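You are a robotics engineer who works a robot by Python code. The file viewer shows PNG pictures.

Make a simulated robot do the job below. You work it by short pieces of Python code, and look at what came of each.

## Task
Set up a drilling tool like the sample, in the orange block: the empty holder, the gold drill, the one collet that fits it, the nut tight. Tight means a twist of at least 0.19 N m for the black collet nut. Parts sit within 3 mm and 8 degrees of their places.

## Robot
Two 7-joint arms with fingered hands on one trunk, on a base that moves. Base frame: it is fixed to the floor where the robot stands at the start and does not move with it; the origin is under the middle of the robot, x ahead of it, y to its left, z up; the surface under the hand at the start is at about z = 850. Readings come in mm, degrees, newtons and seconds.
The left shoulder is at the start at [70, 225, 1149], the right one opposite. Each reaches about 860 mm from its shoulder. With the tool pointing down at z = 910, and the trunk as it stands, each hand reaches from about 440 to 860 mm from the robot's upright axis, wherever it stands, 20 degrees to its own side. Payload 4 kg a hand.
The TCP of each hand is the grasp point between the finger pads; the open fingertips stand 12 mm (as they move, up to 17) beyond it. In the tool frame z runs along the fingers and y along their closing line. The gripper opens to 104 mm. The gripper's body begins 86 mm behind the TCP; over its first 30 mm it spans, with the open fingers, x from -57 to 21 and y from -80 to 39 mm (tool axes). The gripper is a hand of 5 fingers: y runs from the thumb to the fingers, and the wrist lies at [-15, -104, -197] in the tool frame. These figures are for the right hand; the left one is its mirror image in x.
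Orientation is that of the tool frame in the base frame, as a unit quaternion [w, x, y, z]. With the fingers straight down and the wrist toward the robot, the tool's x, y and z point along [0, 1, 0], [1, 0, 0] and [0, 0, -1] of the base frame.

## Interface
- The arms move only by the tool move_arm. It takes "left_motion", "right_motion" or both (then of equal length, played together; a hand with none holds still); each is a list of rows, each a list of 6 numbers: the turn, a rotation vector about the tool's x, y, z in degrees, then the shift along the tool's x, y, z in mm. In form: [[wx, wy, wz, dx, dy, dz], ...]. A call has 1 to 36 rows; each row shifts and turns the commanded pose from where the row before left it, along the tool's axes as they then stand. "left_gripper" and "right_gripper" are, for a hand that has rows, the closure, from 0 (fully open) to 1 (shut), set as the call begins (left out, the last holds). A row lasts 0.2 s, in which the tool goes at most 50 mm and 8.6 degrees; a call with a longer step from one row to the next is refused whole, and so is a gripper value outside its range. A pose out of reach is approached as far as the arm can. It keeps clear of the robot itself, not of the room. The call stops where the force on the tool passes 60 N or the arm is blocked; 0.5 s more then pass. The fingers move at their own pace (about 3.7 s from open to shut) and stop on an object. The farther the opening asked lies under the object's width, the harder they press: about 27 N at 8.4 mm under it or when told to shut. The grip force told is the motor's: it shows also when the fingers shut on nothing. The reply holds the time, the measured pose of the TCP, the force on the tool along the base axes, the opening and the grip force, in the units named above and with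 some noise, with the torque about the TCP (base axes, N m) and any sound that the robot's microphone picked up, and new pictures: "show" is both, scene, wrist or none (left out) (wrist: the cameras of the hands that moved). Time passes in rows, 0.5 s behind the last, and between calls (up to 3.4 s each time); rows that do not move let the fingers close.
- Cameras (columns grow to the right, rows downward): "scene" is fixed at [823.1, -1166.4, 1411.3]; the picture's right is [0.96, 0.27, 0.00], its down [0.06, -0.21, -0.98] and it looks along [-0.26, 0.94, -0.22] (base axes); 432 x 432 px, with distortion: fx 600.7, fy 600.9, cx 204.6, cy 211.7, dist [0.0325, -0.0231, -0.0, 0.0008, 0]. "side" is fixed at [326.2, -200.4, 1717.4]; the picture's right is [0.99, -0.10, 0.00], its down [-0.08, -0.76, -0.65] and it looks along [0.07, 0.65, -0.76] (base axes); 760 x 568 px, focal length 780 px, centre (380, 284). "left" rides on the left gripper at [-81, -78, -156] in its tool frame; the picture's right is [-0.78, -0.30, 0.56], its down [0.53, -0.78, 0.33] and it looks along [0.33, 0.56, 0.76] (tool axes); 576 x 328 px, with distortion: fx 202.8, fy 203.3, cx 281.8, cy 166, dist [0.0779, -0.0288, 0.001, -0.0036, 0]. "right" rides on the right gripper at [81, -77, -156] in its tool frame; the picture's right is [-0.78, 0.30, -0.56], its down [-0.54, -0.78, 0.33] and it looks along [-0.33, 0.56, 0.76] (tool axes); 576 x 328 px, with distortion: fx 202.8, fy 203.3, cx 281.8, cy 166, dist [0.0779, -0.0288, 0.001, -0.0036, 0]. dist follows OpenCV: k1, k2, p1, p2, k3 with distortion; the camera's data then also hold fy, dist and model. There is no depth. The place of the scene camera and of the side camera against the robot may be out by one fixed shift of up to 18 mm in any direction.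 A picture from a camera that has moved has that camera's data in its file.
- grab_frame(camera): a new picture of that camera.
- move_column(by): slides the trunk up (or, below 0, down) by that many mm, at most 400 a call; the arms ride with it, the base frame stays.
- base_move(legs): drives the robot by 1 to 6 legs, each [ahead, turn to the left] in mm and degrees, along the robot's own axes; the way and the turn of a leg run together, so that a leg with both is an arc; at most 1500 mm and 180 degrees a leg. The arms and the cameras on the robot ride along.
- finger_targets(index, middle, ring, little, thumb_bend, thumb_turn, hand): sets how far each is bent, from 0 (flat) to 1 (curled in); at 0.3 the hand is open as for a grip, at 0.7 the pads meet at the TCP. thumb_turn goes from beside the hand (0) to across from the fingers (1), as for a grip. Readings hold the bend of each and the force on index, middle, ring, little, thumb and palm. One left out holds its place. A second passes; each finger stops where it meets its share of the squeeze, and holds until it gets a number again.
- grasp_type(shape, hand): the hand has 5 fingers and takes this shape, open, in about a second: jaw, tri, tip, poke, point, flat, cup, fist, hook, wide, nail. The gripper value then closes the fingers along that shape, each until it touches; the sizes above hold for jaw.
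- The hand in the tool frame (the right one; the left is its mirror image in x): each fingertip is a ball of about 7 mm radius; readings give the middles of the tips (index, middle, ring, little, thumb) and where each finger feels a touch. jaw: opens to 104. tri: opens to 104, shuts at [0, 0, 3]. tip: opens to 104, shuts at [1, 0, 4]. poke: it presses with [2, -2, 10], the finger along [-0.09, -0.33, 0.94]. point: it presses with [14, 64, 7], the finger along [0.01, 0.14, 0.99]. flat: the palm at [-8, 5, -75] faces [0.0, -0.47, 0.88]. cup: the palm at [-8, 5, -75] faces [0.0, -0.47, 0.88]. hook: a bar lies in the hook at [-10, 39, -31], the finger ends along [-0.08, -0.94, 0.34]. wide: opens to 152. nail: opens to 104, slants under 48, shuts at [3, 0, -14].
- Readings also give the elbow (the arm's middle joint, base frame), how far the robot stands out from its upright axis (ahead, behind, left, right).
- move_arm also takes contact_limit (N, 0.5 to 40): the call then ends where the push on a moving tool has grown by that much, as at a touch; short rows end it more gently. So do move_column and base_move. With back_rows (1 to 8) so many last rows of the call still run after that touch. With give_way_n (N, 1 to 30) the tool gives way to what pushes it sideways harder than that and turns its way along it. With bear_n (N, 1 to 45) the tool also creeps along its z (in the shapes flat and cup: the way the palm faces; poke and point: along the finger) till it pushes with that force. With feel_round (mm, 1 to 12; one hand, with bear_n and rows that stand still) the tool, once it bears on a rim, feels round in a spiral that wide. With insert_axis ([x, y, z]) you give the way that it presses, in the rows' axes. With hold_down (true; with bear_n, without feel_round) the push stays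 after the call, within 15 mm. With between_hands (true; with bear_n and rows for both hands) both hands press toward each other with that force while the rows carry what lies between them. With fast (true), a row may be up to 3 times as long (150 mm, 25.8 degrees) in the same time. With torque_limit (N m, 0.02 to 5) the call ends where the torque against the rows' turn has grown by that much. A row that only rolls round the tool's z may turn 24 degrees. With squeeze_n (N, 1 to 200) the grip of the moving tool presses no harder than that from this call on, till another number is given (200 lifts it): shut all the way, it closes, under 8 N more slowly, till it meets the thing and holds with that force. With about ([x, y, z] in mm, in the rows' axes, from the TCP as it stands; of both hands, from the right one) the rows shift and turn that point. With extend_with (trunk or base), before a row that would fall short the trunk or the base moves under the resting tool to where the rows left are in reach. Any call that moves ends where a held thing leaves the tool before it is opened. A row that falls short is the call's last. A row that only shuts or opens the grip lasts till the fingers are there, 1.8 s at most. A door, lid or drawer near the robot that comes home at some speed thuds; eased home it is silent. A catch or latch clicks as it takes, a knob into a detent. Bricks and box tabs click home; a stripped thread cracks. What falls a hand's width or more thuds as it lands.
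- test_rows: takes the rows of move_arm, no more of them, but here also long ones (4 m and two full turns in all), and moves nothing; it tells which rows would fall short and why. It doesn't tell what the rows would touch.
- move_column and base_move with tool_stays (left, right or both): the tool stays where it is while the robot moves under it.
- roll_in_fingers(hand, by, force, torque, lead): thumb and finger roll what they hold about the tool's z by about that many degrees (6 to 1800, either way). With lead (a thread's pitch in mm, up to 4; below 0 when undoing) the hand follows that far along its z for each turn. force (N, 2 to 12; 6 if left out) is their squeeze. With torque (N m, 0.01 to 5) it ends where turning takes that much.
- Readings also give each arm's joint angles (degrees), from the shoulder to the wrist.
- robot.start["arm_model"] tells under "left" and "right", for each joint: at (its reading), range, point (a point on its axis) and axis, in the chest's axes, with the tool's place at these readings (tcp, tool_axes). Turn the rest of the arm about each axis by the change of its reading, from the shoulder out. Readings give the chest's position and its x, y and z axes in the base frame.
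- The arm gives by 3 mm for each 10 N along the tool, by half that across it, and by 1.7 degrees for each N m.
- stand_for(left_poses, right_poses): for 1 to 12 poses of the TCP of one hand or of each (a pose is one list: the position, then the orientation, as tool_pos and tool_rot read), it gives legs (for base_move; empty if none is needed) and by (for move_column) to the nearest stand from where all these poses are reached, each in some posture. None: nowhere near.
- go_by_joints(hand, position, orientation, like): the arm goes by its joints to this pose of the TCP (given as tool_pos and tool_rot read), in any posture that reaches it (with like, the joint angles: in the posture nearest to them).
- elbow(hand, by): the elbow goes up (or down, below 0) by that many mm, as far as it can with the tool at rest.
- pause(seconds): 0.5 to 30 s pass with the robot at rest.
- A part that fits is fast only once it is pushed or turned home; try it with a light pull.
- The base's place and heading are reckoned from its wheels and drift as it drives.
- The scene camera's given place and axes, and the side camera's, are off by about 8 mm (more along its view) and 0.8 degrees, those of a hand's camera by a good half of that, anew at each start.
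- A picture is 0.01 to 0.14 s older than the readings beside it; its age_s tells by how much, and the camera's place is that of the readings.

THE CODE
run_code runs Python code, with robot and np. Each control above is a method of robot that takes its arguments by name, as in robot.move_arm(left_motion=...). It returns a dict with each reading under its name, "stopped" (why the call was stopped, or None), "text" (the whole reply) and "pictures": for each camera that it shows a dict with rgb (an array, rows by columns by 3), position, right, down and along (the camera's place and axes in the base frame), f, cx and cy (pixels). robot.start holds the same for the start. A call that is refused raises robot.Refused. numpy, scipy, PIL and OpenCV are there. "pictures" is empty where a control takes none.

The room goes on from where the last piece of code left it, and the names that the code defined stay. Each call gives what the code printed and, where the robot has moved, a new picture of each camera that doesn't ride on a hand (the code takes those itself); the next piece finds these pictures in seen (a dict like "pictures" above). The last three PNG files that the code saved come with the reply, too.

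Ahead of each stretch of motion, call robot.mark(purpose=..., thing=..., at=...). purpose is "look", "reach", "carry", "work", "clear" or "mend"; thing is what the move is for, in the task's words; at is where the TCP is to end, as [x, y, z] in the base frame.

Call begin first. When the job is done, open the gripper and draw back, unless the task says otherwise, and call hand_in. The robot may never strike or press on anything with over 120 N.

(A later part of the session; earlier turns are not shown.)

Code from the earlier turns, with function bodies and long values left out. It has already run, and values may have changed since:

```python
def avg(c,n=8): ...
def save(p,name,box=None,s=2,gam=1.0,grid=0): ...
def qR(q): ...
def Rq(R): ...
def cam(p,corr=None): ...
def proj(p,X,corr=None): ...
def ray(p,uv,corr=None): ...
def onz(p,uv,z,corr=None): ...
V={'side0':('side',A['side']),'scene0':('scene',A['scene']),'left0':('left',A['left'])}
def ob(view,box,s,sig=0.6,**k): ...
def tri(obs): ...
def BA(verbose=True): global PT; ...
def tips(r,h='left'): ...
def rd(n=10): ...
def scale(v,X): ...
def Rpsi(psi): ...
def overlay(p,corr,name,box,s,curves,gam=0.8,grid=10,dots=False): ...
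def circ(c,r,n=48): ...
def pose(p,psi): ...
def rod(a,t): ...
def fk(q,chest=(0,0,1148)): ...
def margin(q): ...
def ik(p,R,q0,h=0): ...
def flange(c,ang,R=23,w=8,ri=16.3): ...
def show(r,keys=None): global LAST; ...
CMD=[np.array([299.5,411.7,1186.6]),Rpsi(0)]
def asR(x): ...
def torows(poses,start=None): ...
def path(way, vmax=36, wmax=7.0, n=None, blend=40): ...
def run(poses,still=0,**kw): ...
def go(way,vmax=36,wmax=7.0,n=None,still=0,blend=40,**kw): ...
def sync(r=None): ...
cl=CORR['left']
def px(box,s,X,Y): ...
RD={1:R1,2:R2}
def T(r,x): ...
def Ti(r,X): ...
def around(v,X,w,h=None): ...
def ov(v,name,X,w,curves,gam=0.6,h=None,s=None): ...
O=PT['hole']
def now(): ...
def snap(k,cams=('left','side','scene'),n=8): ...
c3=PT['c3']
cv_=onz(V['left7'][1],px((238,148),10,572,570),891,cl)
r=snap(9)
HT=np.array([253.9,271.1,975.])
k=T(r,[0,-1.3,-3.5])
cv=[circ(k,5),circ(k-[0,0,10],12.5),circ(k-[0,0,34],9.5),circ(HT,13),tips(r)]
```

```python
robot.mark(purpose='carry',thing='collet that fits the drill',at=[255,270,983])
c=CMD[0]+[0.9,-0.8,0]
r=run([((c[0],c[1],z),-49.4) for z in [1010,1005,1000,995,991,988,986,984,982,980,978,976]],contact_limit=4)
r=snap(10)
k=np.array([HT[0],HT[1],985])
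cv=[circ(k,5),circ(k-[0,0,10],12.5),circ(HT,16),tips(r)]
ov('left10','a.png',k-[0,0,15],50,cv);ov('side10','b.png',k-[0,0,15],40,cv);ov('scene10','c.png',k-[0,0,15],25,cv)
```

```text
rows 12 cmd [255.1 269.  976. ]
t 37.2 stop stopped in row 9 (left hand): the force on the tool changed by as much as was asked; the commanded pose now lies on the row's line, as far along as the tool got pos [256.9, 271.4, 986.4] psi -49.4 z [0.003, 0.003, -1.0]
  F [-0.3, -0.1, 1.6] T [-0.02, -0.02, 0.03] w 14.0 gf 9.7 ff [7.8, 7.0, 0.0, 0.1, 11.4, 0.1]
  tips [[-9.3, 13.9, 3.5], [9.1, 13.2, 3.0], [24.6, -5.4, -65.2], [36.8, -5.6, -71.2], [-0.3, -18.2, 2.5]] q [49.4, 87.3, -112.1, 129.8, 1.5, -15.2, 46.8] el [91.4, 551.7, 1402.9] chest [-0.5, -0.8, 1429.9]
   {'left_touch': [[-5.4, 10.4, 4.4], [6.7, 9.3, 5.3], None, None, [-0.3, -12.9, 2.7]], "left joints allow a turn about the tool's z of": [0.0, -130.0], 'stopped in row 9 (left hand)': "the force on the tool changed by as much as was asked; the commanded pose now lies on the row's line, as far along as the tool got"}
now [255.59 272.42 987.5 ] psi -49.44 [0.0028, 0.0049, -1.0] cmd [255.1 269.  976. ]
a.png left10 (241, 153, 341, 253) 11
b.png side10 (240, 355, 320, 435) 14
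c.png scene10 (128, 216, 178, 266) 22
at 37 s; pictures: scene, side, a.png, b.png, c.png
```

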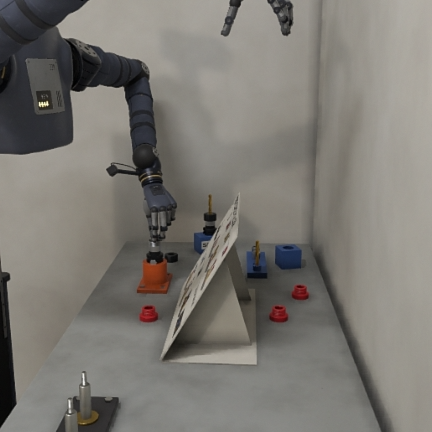

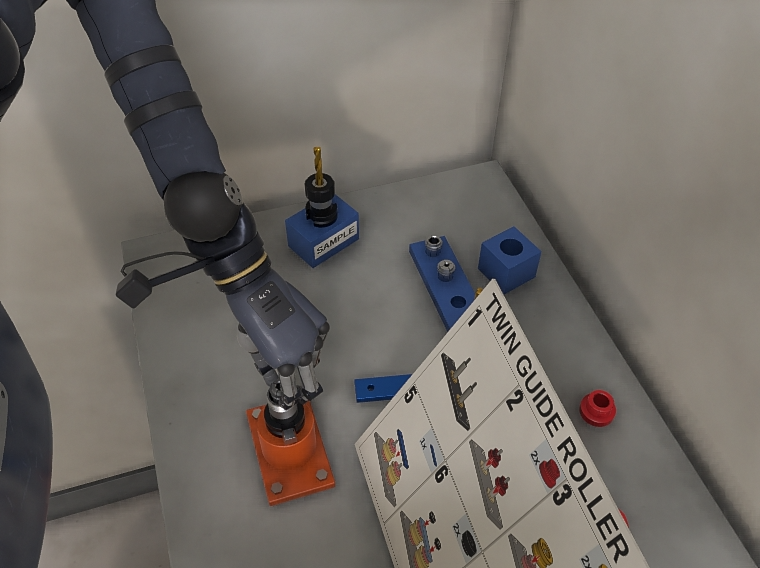

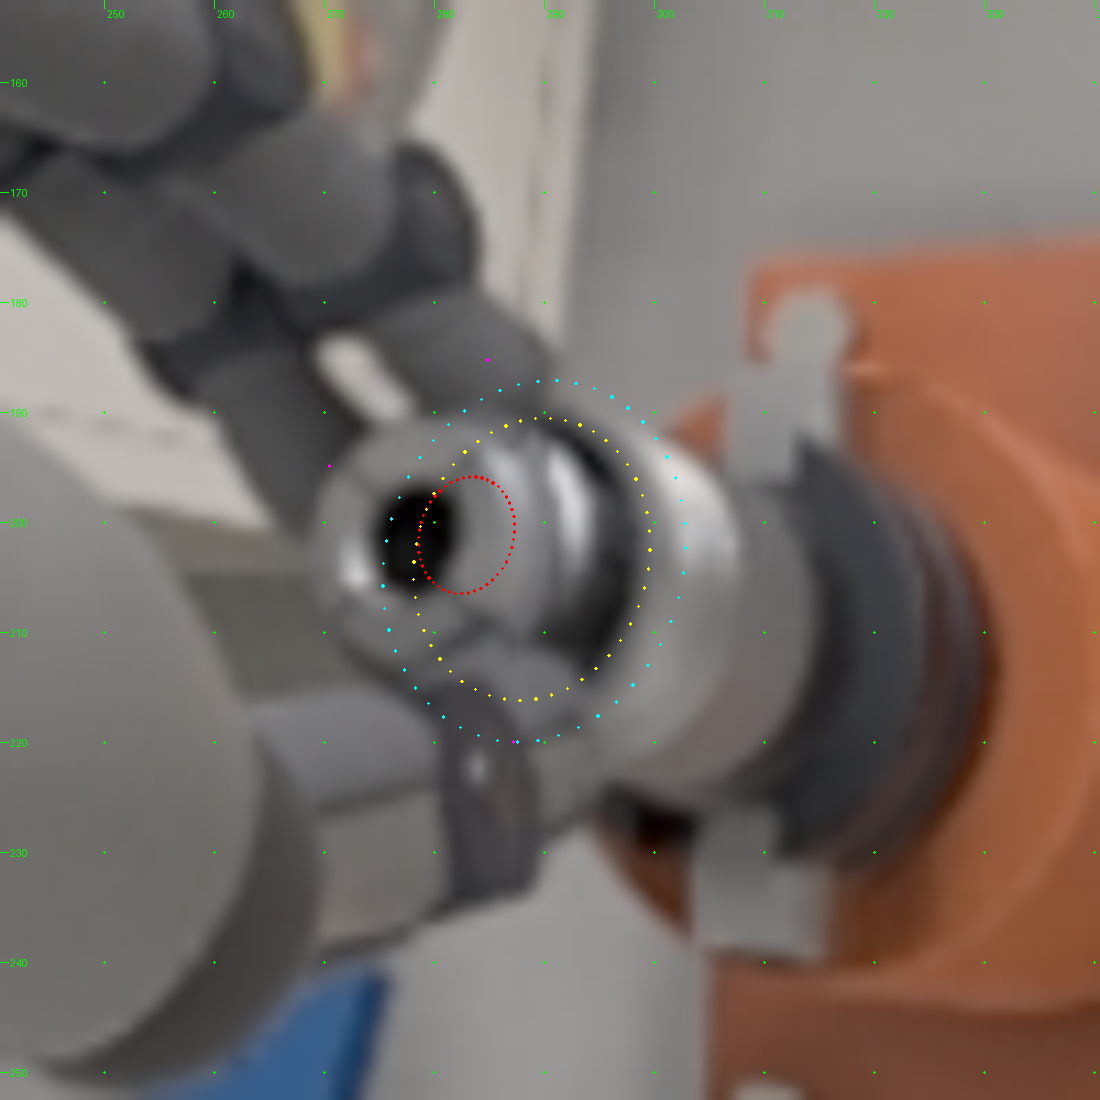

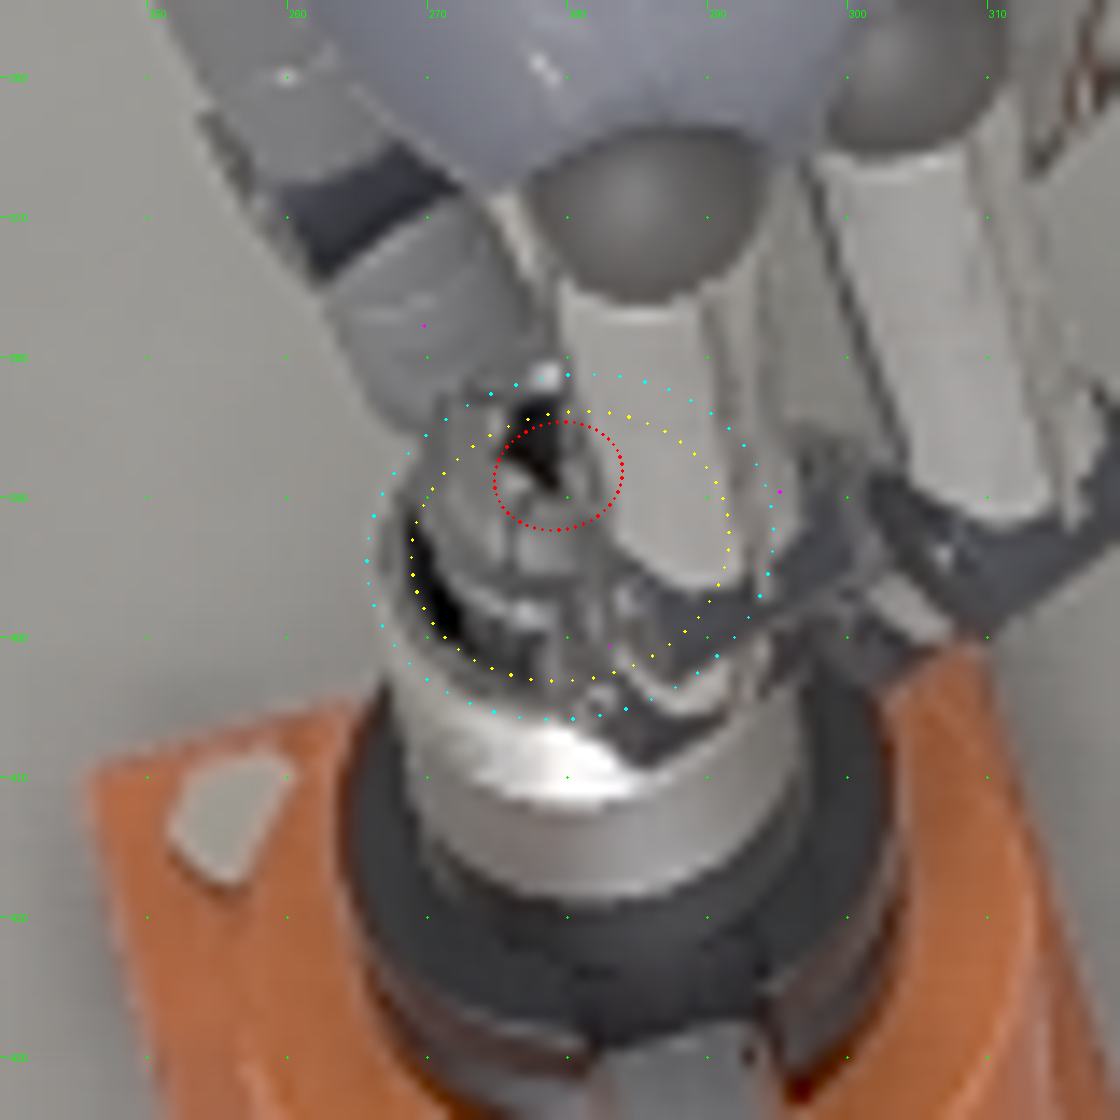

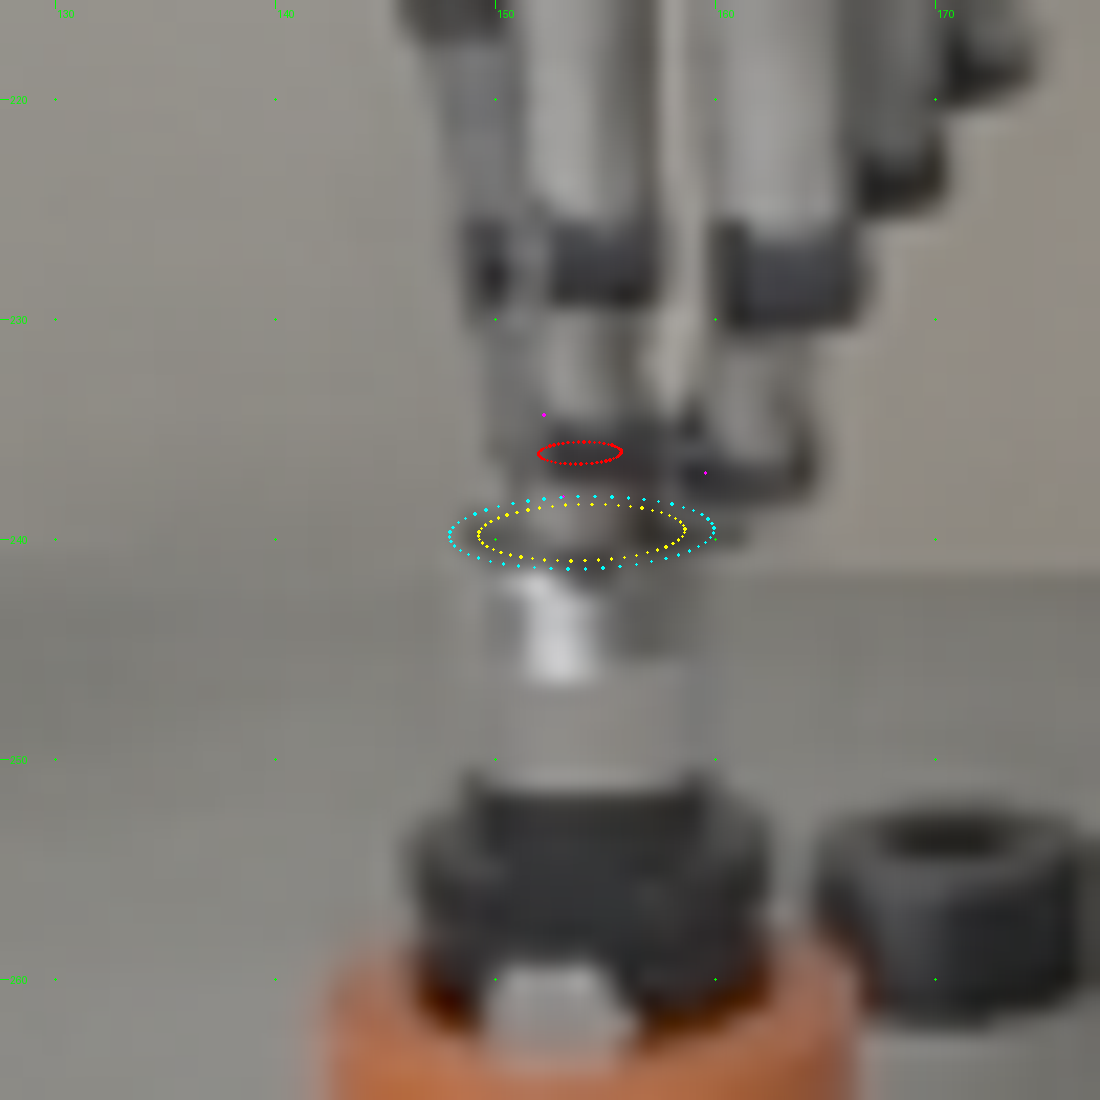

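```python
CMD[:]=[np.array([256.2,271.7,986.7]),Rpsi(-49.4)]
robot.mark(purpose='clear',thing='collet that fits the drill',at=[262,280,1030])
r=run([],still=1,left_gripper=0.66)
assert r['left_grip_width']>28
r=go([((256.2,271.7,1012),-49.4,15),((275,296,1028),-47)],vmax=36)
robot.mark(purpose='reach',thing='gold drill',at=[504,418,968])
r=robot.grasp_type(shape='tip',hand='left'); show(r)
r=go([((390,415,1020),-35,60),((504,418.5,1005),-30,25),((504,418.5,968),-30)],vmax=28,left_gripper=0.68)
r=snap(11)
D=PT['dtip']
cv=[circ(D,5),circ([503.9,417.85,880],5),tips(r)]
ov('left11','a.png',D-[0,0,25],55,cv);ov('scene11','c.png',D-[0,0,15],35,cv)
ov('side11','b.png',k-[0,0,15],30,[circ(k,5),circ(k-[0,0,10],12.5),circ(HT,16)])
```

```text
rows 1 cmd [256.2 271.7 986.7]
t 38.7 stop None pos [257.1, 271.5, 986.0] psi -49.4 z [0.0, 0.004, -1.0]
  F [-0.4, 0.6, 0.2] T [0.0, -0.02, -0.03] w 35.8 gf 0.0 ff [0.1, 0.1, 0.0, 0.0, 0.0, 0.1]
  tips [[-9.0, 24.8, 4.0], [8.9, 24.9, 4.4], [24.6, -5.6, -56.7], [36.8, -7.9, -63.0], [0.1, -25.5, 2.9]] q [49.4, 87.3, -112.2, 129.7, 1.5, -15.2, 46.8] el [90.1, 554.1, 1400.7] chest [-0.2, -0.8, 1429.9]
   {'left_mean force': [0.0, 0.27, 0.55], 'right_mean force': [-0.05, -0.11, 0.18], "left joints allow a turn about the tool's z of": [0.0, -130.0]}
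rows 4 cmd [ 275.  296. 1028.]
t 40.6 stop None pos [274.0, 294.8, 1025.8] psi -46.8 z [0.003, 0.003, -1.0]
  F [0.6, -0.8, 0.1] T [-0.01, 0.01, 0.02] w 35.8 gf 0.0 ff [0.1, 0.0, 0.1, 0.1, 0.1, 0.1]
  tips [[-9.0, 24.8, 4.0], [8.9, 24.9, 4.4], [25.3, -6.5, -55.5], [36.4, -9.3, -62.0], [0.1, -25.5, 2.9]] q [50.8, 94.9, -105.2, 132.4, 35.0, -14.2, 17.8] el [62.0, 554.0, 1432.6] chest [-0.3, -0.7, 1429.9]
   {"left joints allow a turn about the tool's z of": [0.0, 0.0]}
t 41.5 stop None pos [274.3, 294.7, 1026.0] psi -46.8 z [0.003, 0.003, -1.0]
  F [-1.1, 0.3, 0.0] T [0.03, 0.03, -0.05] w 99.9 gf 0.2 ff [0.1, 0.1, 0.0, 0.0, 0.1, 0.0]
  tips [[-0.9, 58.0, 2.0], [8.4, -4.3, -42.7], [25.3, -6.5, -55.5], [36.4, -9.3, -62.0], [-0.1, -58.0, 2.4]] q [50.8, 94.9, -105.1, 132.4, 35.0, -14.2, 17.8] el [62.0, 554.0, 1432.6] chest [-0.3, -0.8, 1429.9]
rows 13 cmd [504.  418.5 968. ]
t 45.1 stop None pos [500.7, 417.4, 969.1] psi -30.1 z [0.004, -0.002, -1.0]
  F [-0.1, 0.2, -0.2] T [0.0, 0.01, 0.0] w 32.2 gf 0.0 ff [0.1, 0.0, 0.0, 0.1, 0.0, 0.1]
  tips [[-0.4, 24.7, 3.1], [9.2, -4.8, -47.1], [25.9, -6.8, -55.0], [36.4, -9.3, -62.0], [-0.1, -25.0, 2.5]] q [49.9, 70.6, -86.1, 82.9, 106.4, -20.5, -37.1] el [168.7, 527.7, 1347.0] chest [-0.4, -0.7, 1429.8]
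   {"left joints allow a turn about the tool's z of": [140.0, 0.0]}
now [501.2  417.42 969.23] psi -30.13 [0.0041, -0.001, -1.0] cmd [504.  418.5 968. ]
a.png left11 (243, 152, 353, 262) 10
c.png scene11 (222, 210, 292, 280) 16
b.png side11 (250, 365, 310, 425) 18
at 45 s; pictures: scene, side, a.png, c.png, b.png
```

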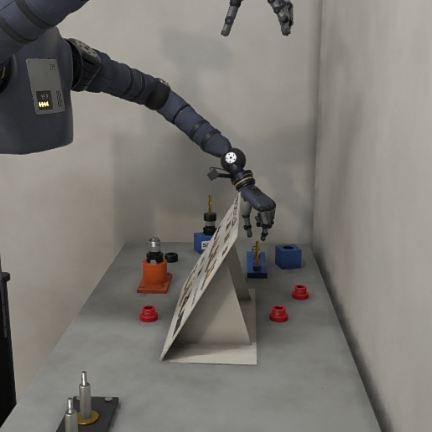

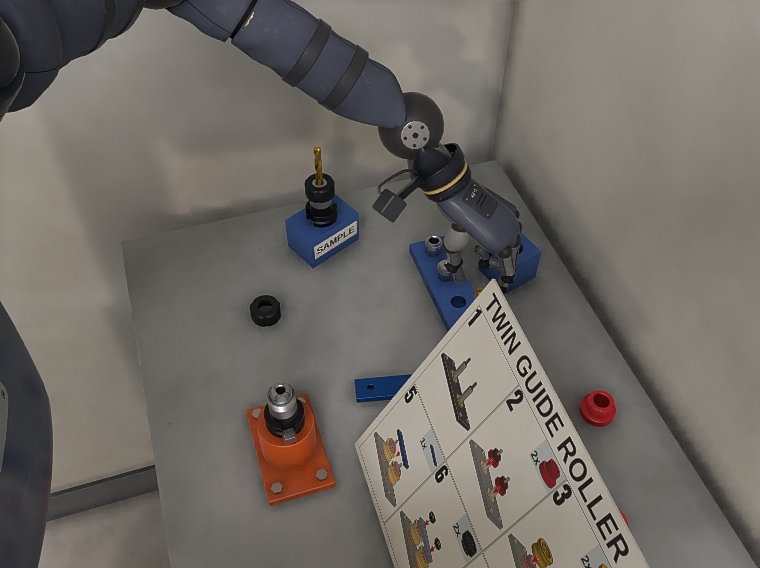

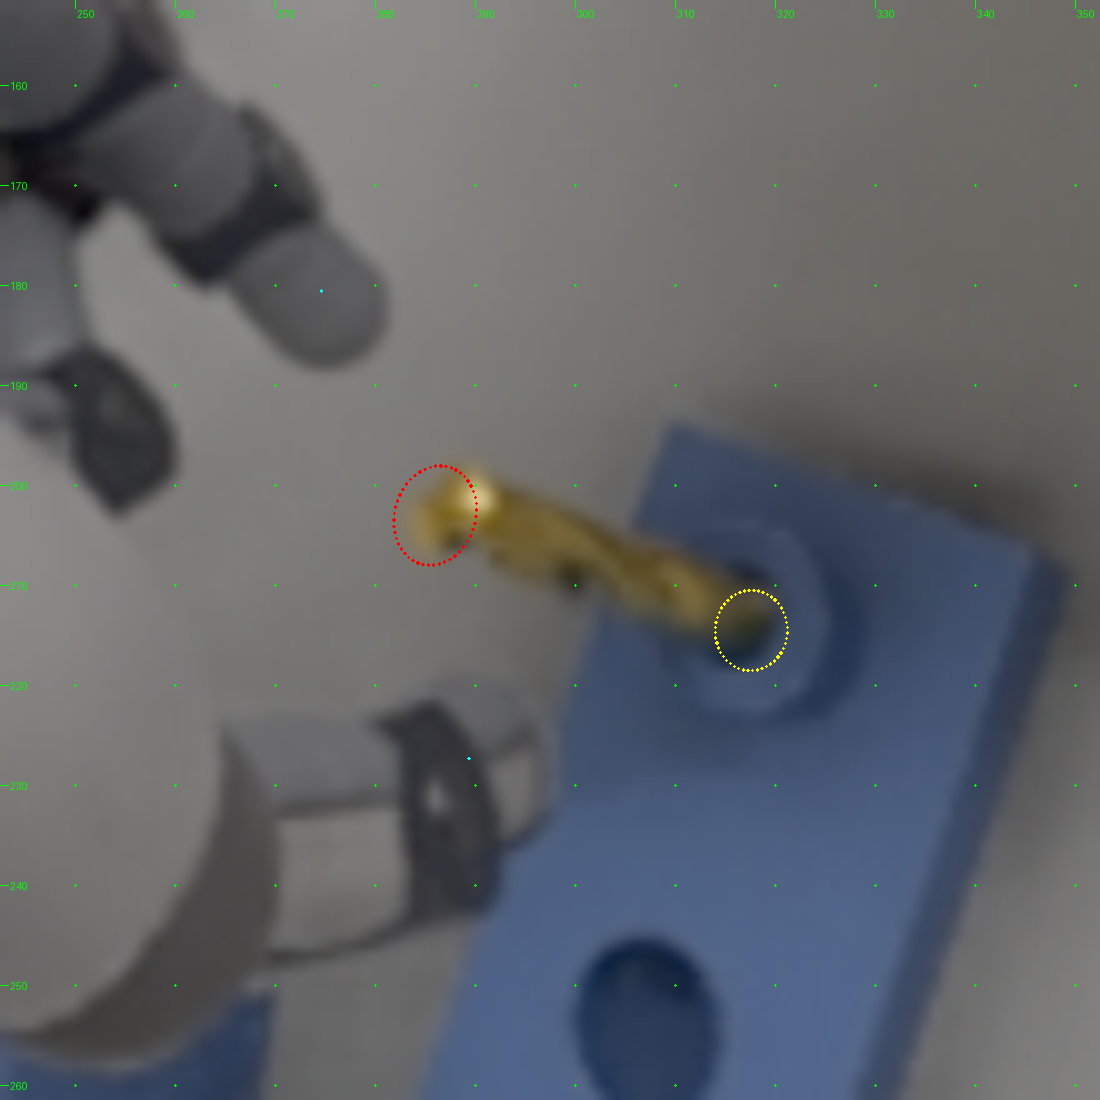

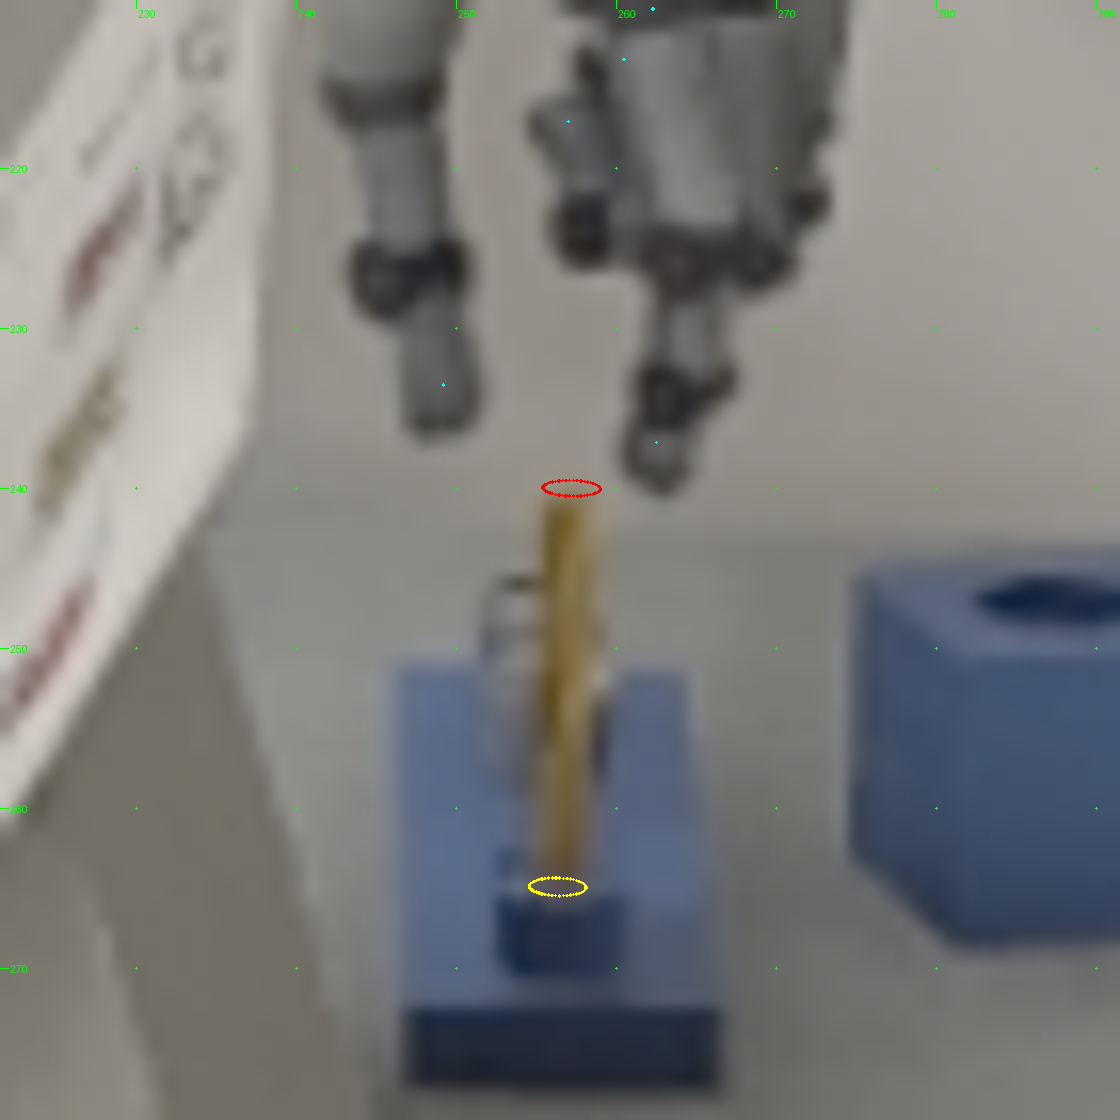

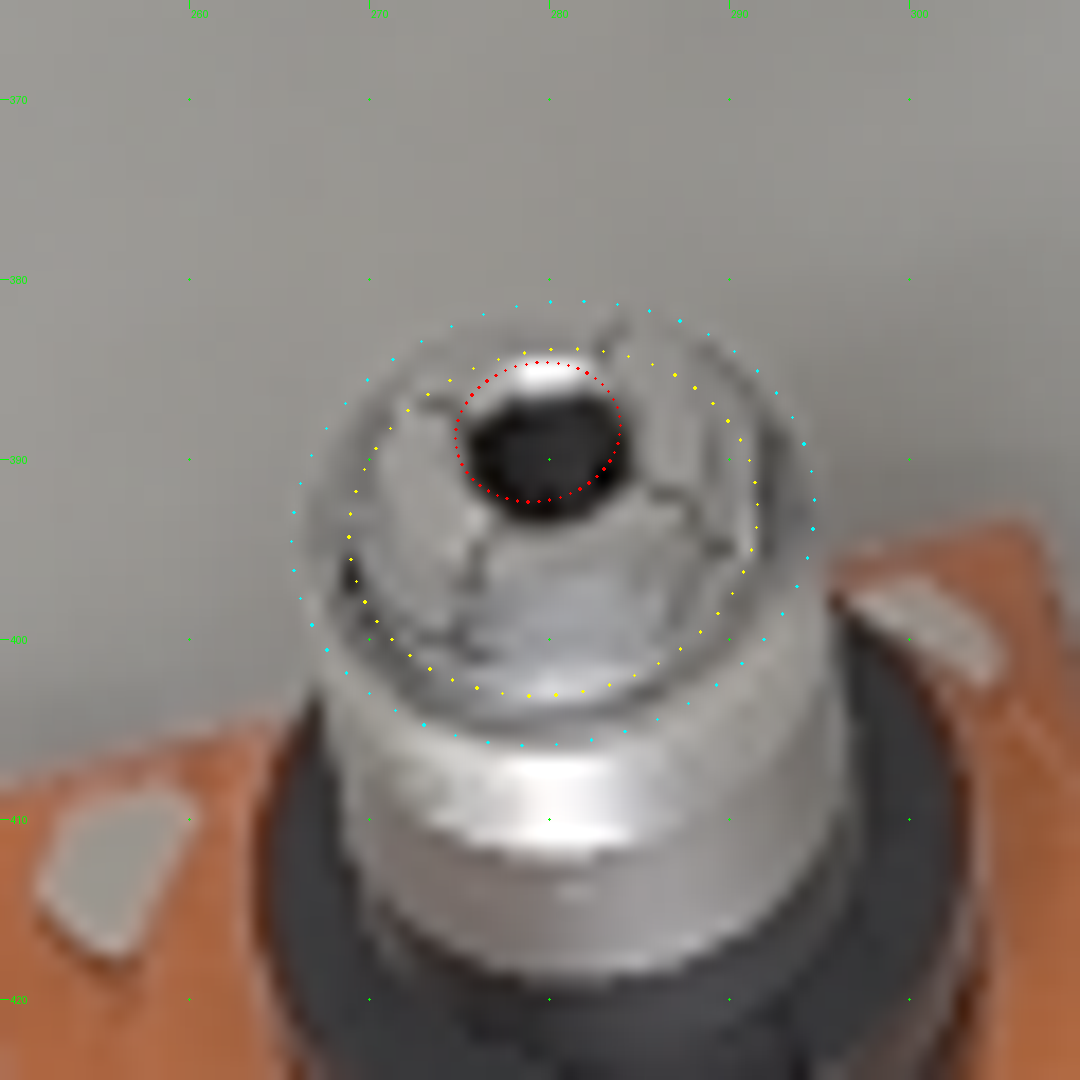

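```python
b=(243,152)
for z in [949,951,953]:
    X=onz(V['left11'][1],px(b,10,455,510),z,cl); print(z,X,Ti(RD[11],X))
for z in [878,880]:
    X=onz(V['left11'][1],px(b,10,745,618),z,cl); print(z,X,Ti(RD[11],X))
print(tri([('left11',px(b,10,455,510)),('left1',px((285,240),7,1172,422))]))
print('c3 hole',onz(V['left11'][1],px(b,10,648,1030),865,cl))
print('index',Ti(RD[11],onz(V['left11'][1],px(b,10,323,302),RD[11]['left_tool_pos'][2]-3.1,cl)))
```

```text
949 [506.05 416.85 949.  ] [ 1.92  4.4  20.25]
951 [504.73 416.48 951.  ] [ 0.93  3.44 18.24]
953 [503.4  416.11 953.  ] [-0.05  2.49 16.24]
878 [506.4  417.32 878.  ] [ 2.41  4.18 91.25]
880 [505.45 417.05 880.  ] [ 1.71  3.5  89.24]
[504.96 417.16 950.43]
c3 hole [494.41 469.44 865.  ]
index [-0.14 23.55  3.19]
at 45 s; pictures: none, as the robot has not moved
```

```python
robot.mark(purpose='reach',thing='gold drill',at=[505,417,935])
r=go([(CMD[0]+[3.6,-0.6,-12],-30,6),(CMD[0]+[3.6,-0.6,-34],-30)],vmax=14,left_gripper=0.74)
r=run([],still=5,left_gripper=1.0,squeeze_n=12)
r=snap(12)
D=np.array([504.9,416.9,950.7])
cv=[circ(D,5),circ([505,417.2,880],5),tips(r)]
ov('left12','a.png',D-[0,0,25],55,cv);ov('scene12','c.png',D-[0,0,15],35,cv)
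```

```text
rows 5 cmd [507.6 417.9 934. ]
t 46.5 stop None pos [507.2, 417.3, 934.4] psi -30.1 z [0.004, -0.002, -1.0]
  F [-0.2, -0.7, 0.4] T [0.01, 0.0, 0.02] w 26.9 gf 0.1 ff [0.1, 0.0, 0.0, 0.0, 0.0, 0.1]
  tips [[0.5, 22.0, 3.9], [8.8, -3.5, -48.9], [25.9, -6.8, -55.0], [35.8, -8.0, -62.0], [0.4, -22.2, 3.0]] q [44.9, 65.8, -82.8, 76.0, 111.9, -19.7, -45.1] el [180.3, 520.1, 1320.4] chest [-0.2, -0.7, 1429.8]
   {"left joints allow a turn about the tool's z of": [80.0, 0.0]}
rows 5 cmd [507.6 417.9 934. ]
t 48.8 stop None pos [507.1, 417.3, 934.5] psi -30.1 z [0.004, -0.002, -1.0]
  F [1.2, -0.1, 0.2] T [-0.01, -0.03, 0.0] w 5.5 gf 12.3 ff [10.6, 0.1, 0.0, 0.0, 10.5, 0.0]
  tips [[-1.6, 9.7, 4.1], [8.2, -2.5, -57.2], [25.8, -6.0, -64.0], [36.1, -5.6, -69.3], [-0.5, -10.4, 2.8]] q [44.9, 65.8, -82.8, 76.1, 111.8, -19.6, -45.1] el [181.3, 518.8, 1320.7] chest [-0.2, -0.7, 1429.8]
   {'left_mean force': [0.04, -0.19, 0.24], 'left_touch': [[-1.3, 5.0, 4.0], None, None, None, [-1.3, -3.7, 3.7]], 'right_mean force': [0.05, 0.05, -0.05], "left joints allow a turn about the tool's z of": [80.0, 0.0]}
now [506.39 416.05 934.84] psi -30.10 [0.0028, -0.0024, -1.0] cmd [507.6 417.9 934. ]
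a.png left12 (230, 150, 340, 260) 10
c.png scene12 (221, 211, 291, 281) 16
at 49 s; pictures: scene, side, a.png, c.png
```

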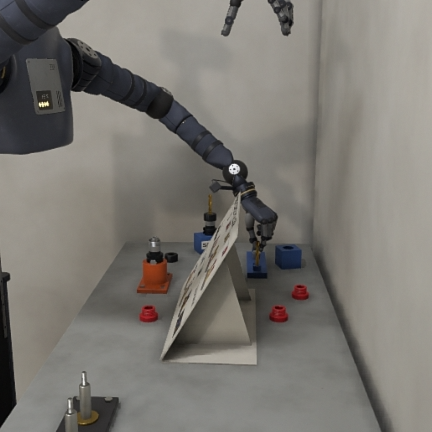

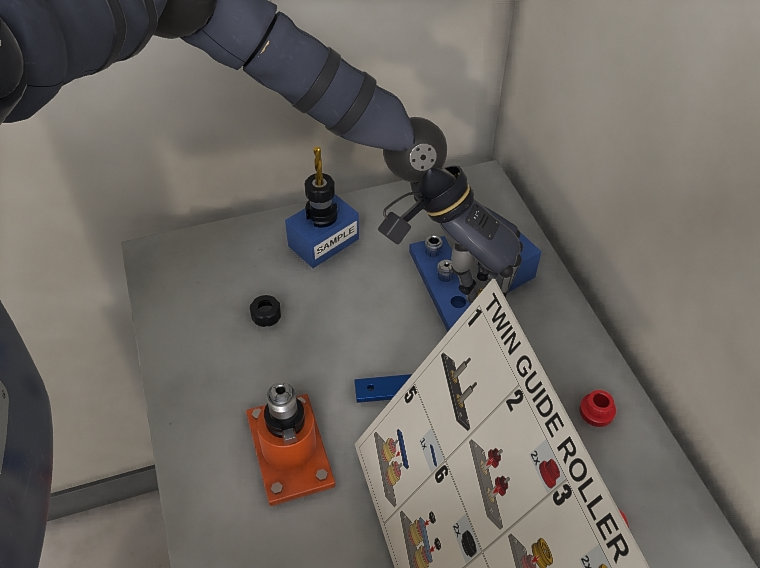

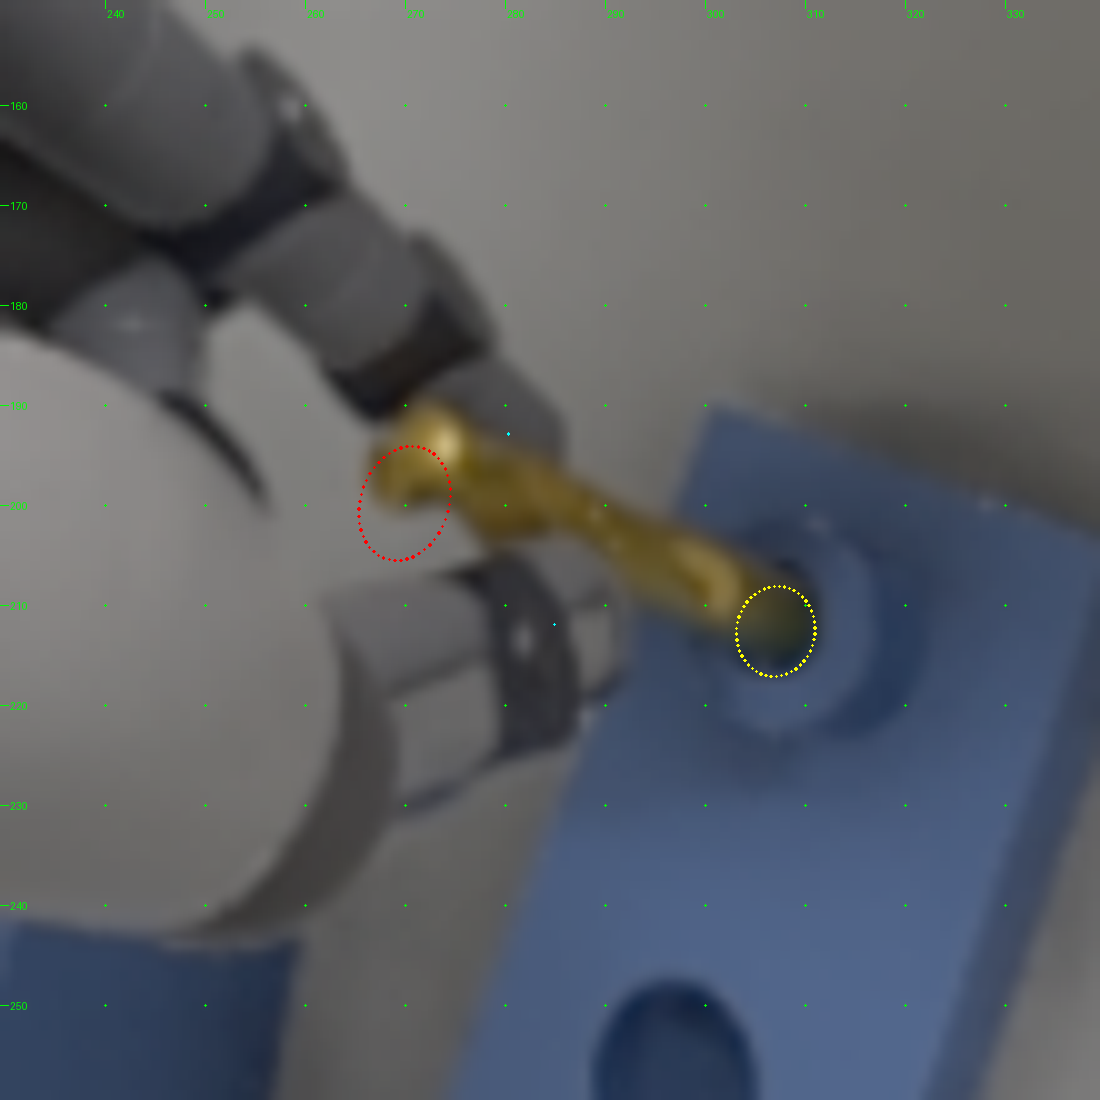

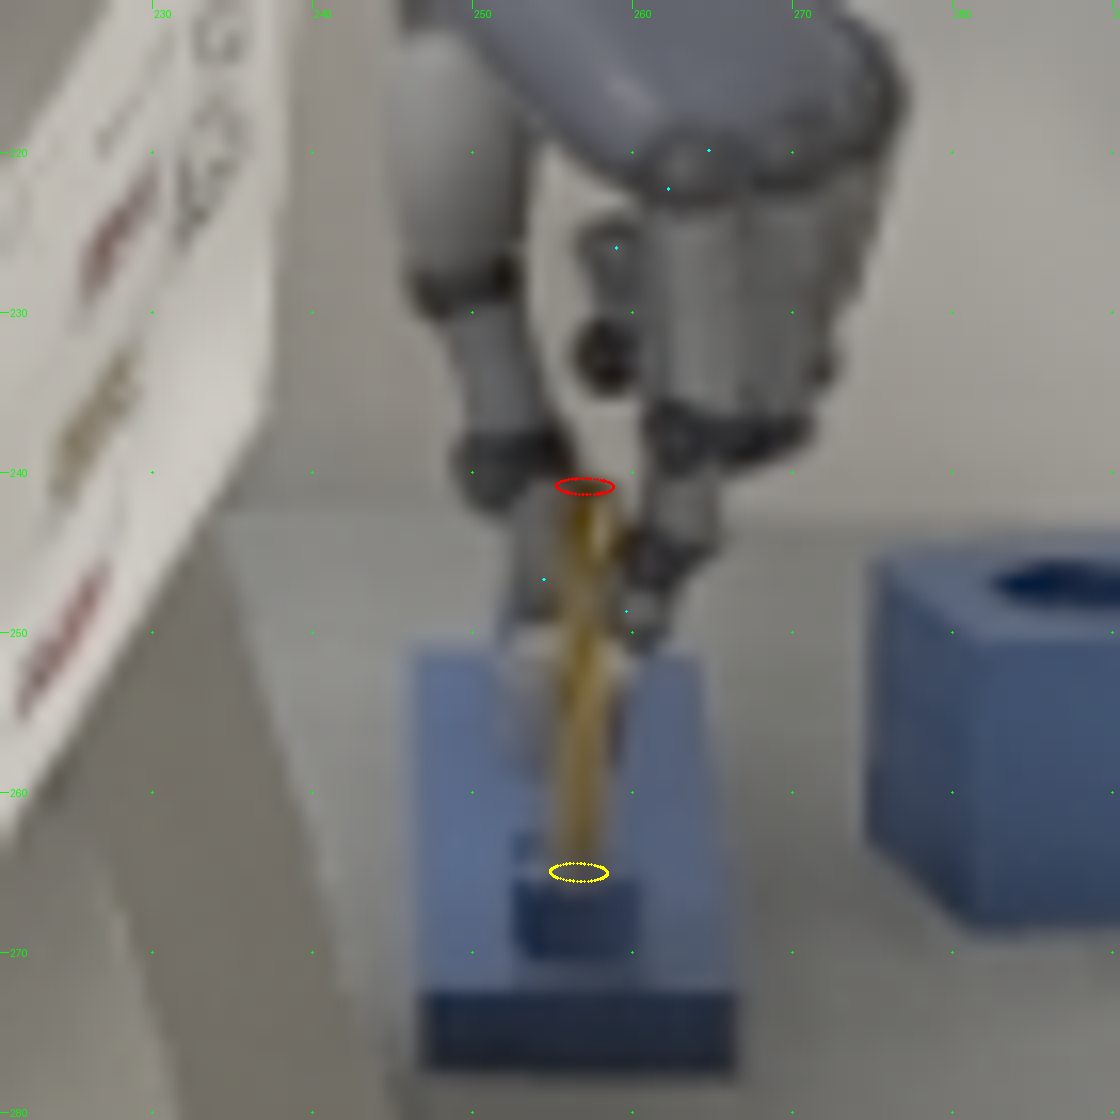

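```python
way=[(CMD[0]+[0,0,85],-30,40),((380,375,1080),-45,50),((255,271.5,1080),-58,8),((255,271.5,1074),-58)]
Pp=path(way,30,6)
o=robot.test_rows(left_motion=torows(Pp)); print(o['text'])
if o['text'].startswith('every row'):
    robot.mark(purpose='carry',thing='gold drill',at=[255,271,1074])
    r=run(Pp)
    r=snap(13,n=12)
    K=np.array([254.1,271.1,984.])
    d0=T(r,[-1.2,0,-16]); 
    cv=[circ(K,5),circ(d0,5),circ(d0-[0,0,96],5),circ(HT,16)]
    ov('left13','a.png',d0-[0,0,65],45,cv);ov('side13','b.png',d0-[0,0,85],35,cv);ov('scene13','c.png',d0-[0,0,65],35,cv)
```

```text
every row is in reach
left fingertips at the last pose, as now bent (base frame): [[259.0, 263.0, 1070.0], [260.0, 277.0, 1131.0], [273.0, 289.0, 1139.0], [281.0, 296.0, 1144.0], [249.0, 279.0, 1071.0]]
rows 15 cmd [ 255.   271.5 1074. ]
t 52.3 stop None pos [255.8, 271.3, 1073.4] psi -58.1 z [0.001, 0.002, -1.0]
  F [-0.5, 0.6, -0.3] T [-0.03, -0.01, -0.03] w 5.5 gf 12.2 ff [10.6, 0.1, 0.0, 0.0, 10.6, 0.1]
  tips [[-1.6, 9.7, 4.1], [7.4, -3.7, -59.1], [25.4, -5.7, -65.5], [37.3, -5.0, -71.1], [-0.1, -9.0, 3.2]] q [46.0, 99.8, -93.6, 140.2, 66.2, -19.7, -16.5] el [41.7, 552.6, 1451.3] chest [0.0, -0.5, 1429.5]
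   {'left_touch': [[-2.2, 4.3, 4.7], None, None, None, [-2.2, -4.2, 2.4]], "left joints allow a turn about the tool's z of": [0.0, 0.0]}
now [ 256.22  269.9  1073.28] psi -58.07 [0.0, 0.0017, -1.0] cmd [ 255.   271.5 1074. ]
a.png left13 (260, 164, 350, 254) 12
b.png side13 (243, 345, 313, 415) 16
c.png scene13 (118, 187, 188, 257) 16
at 52 s; pictures: scene, side, a.png, b.png, c.png
```

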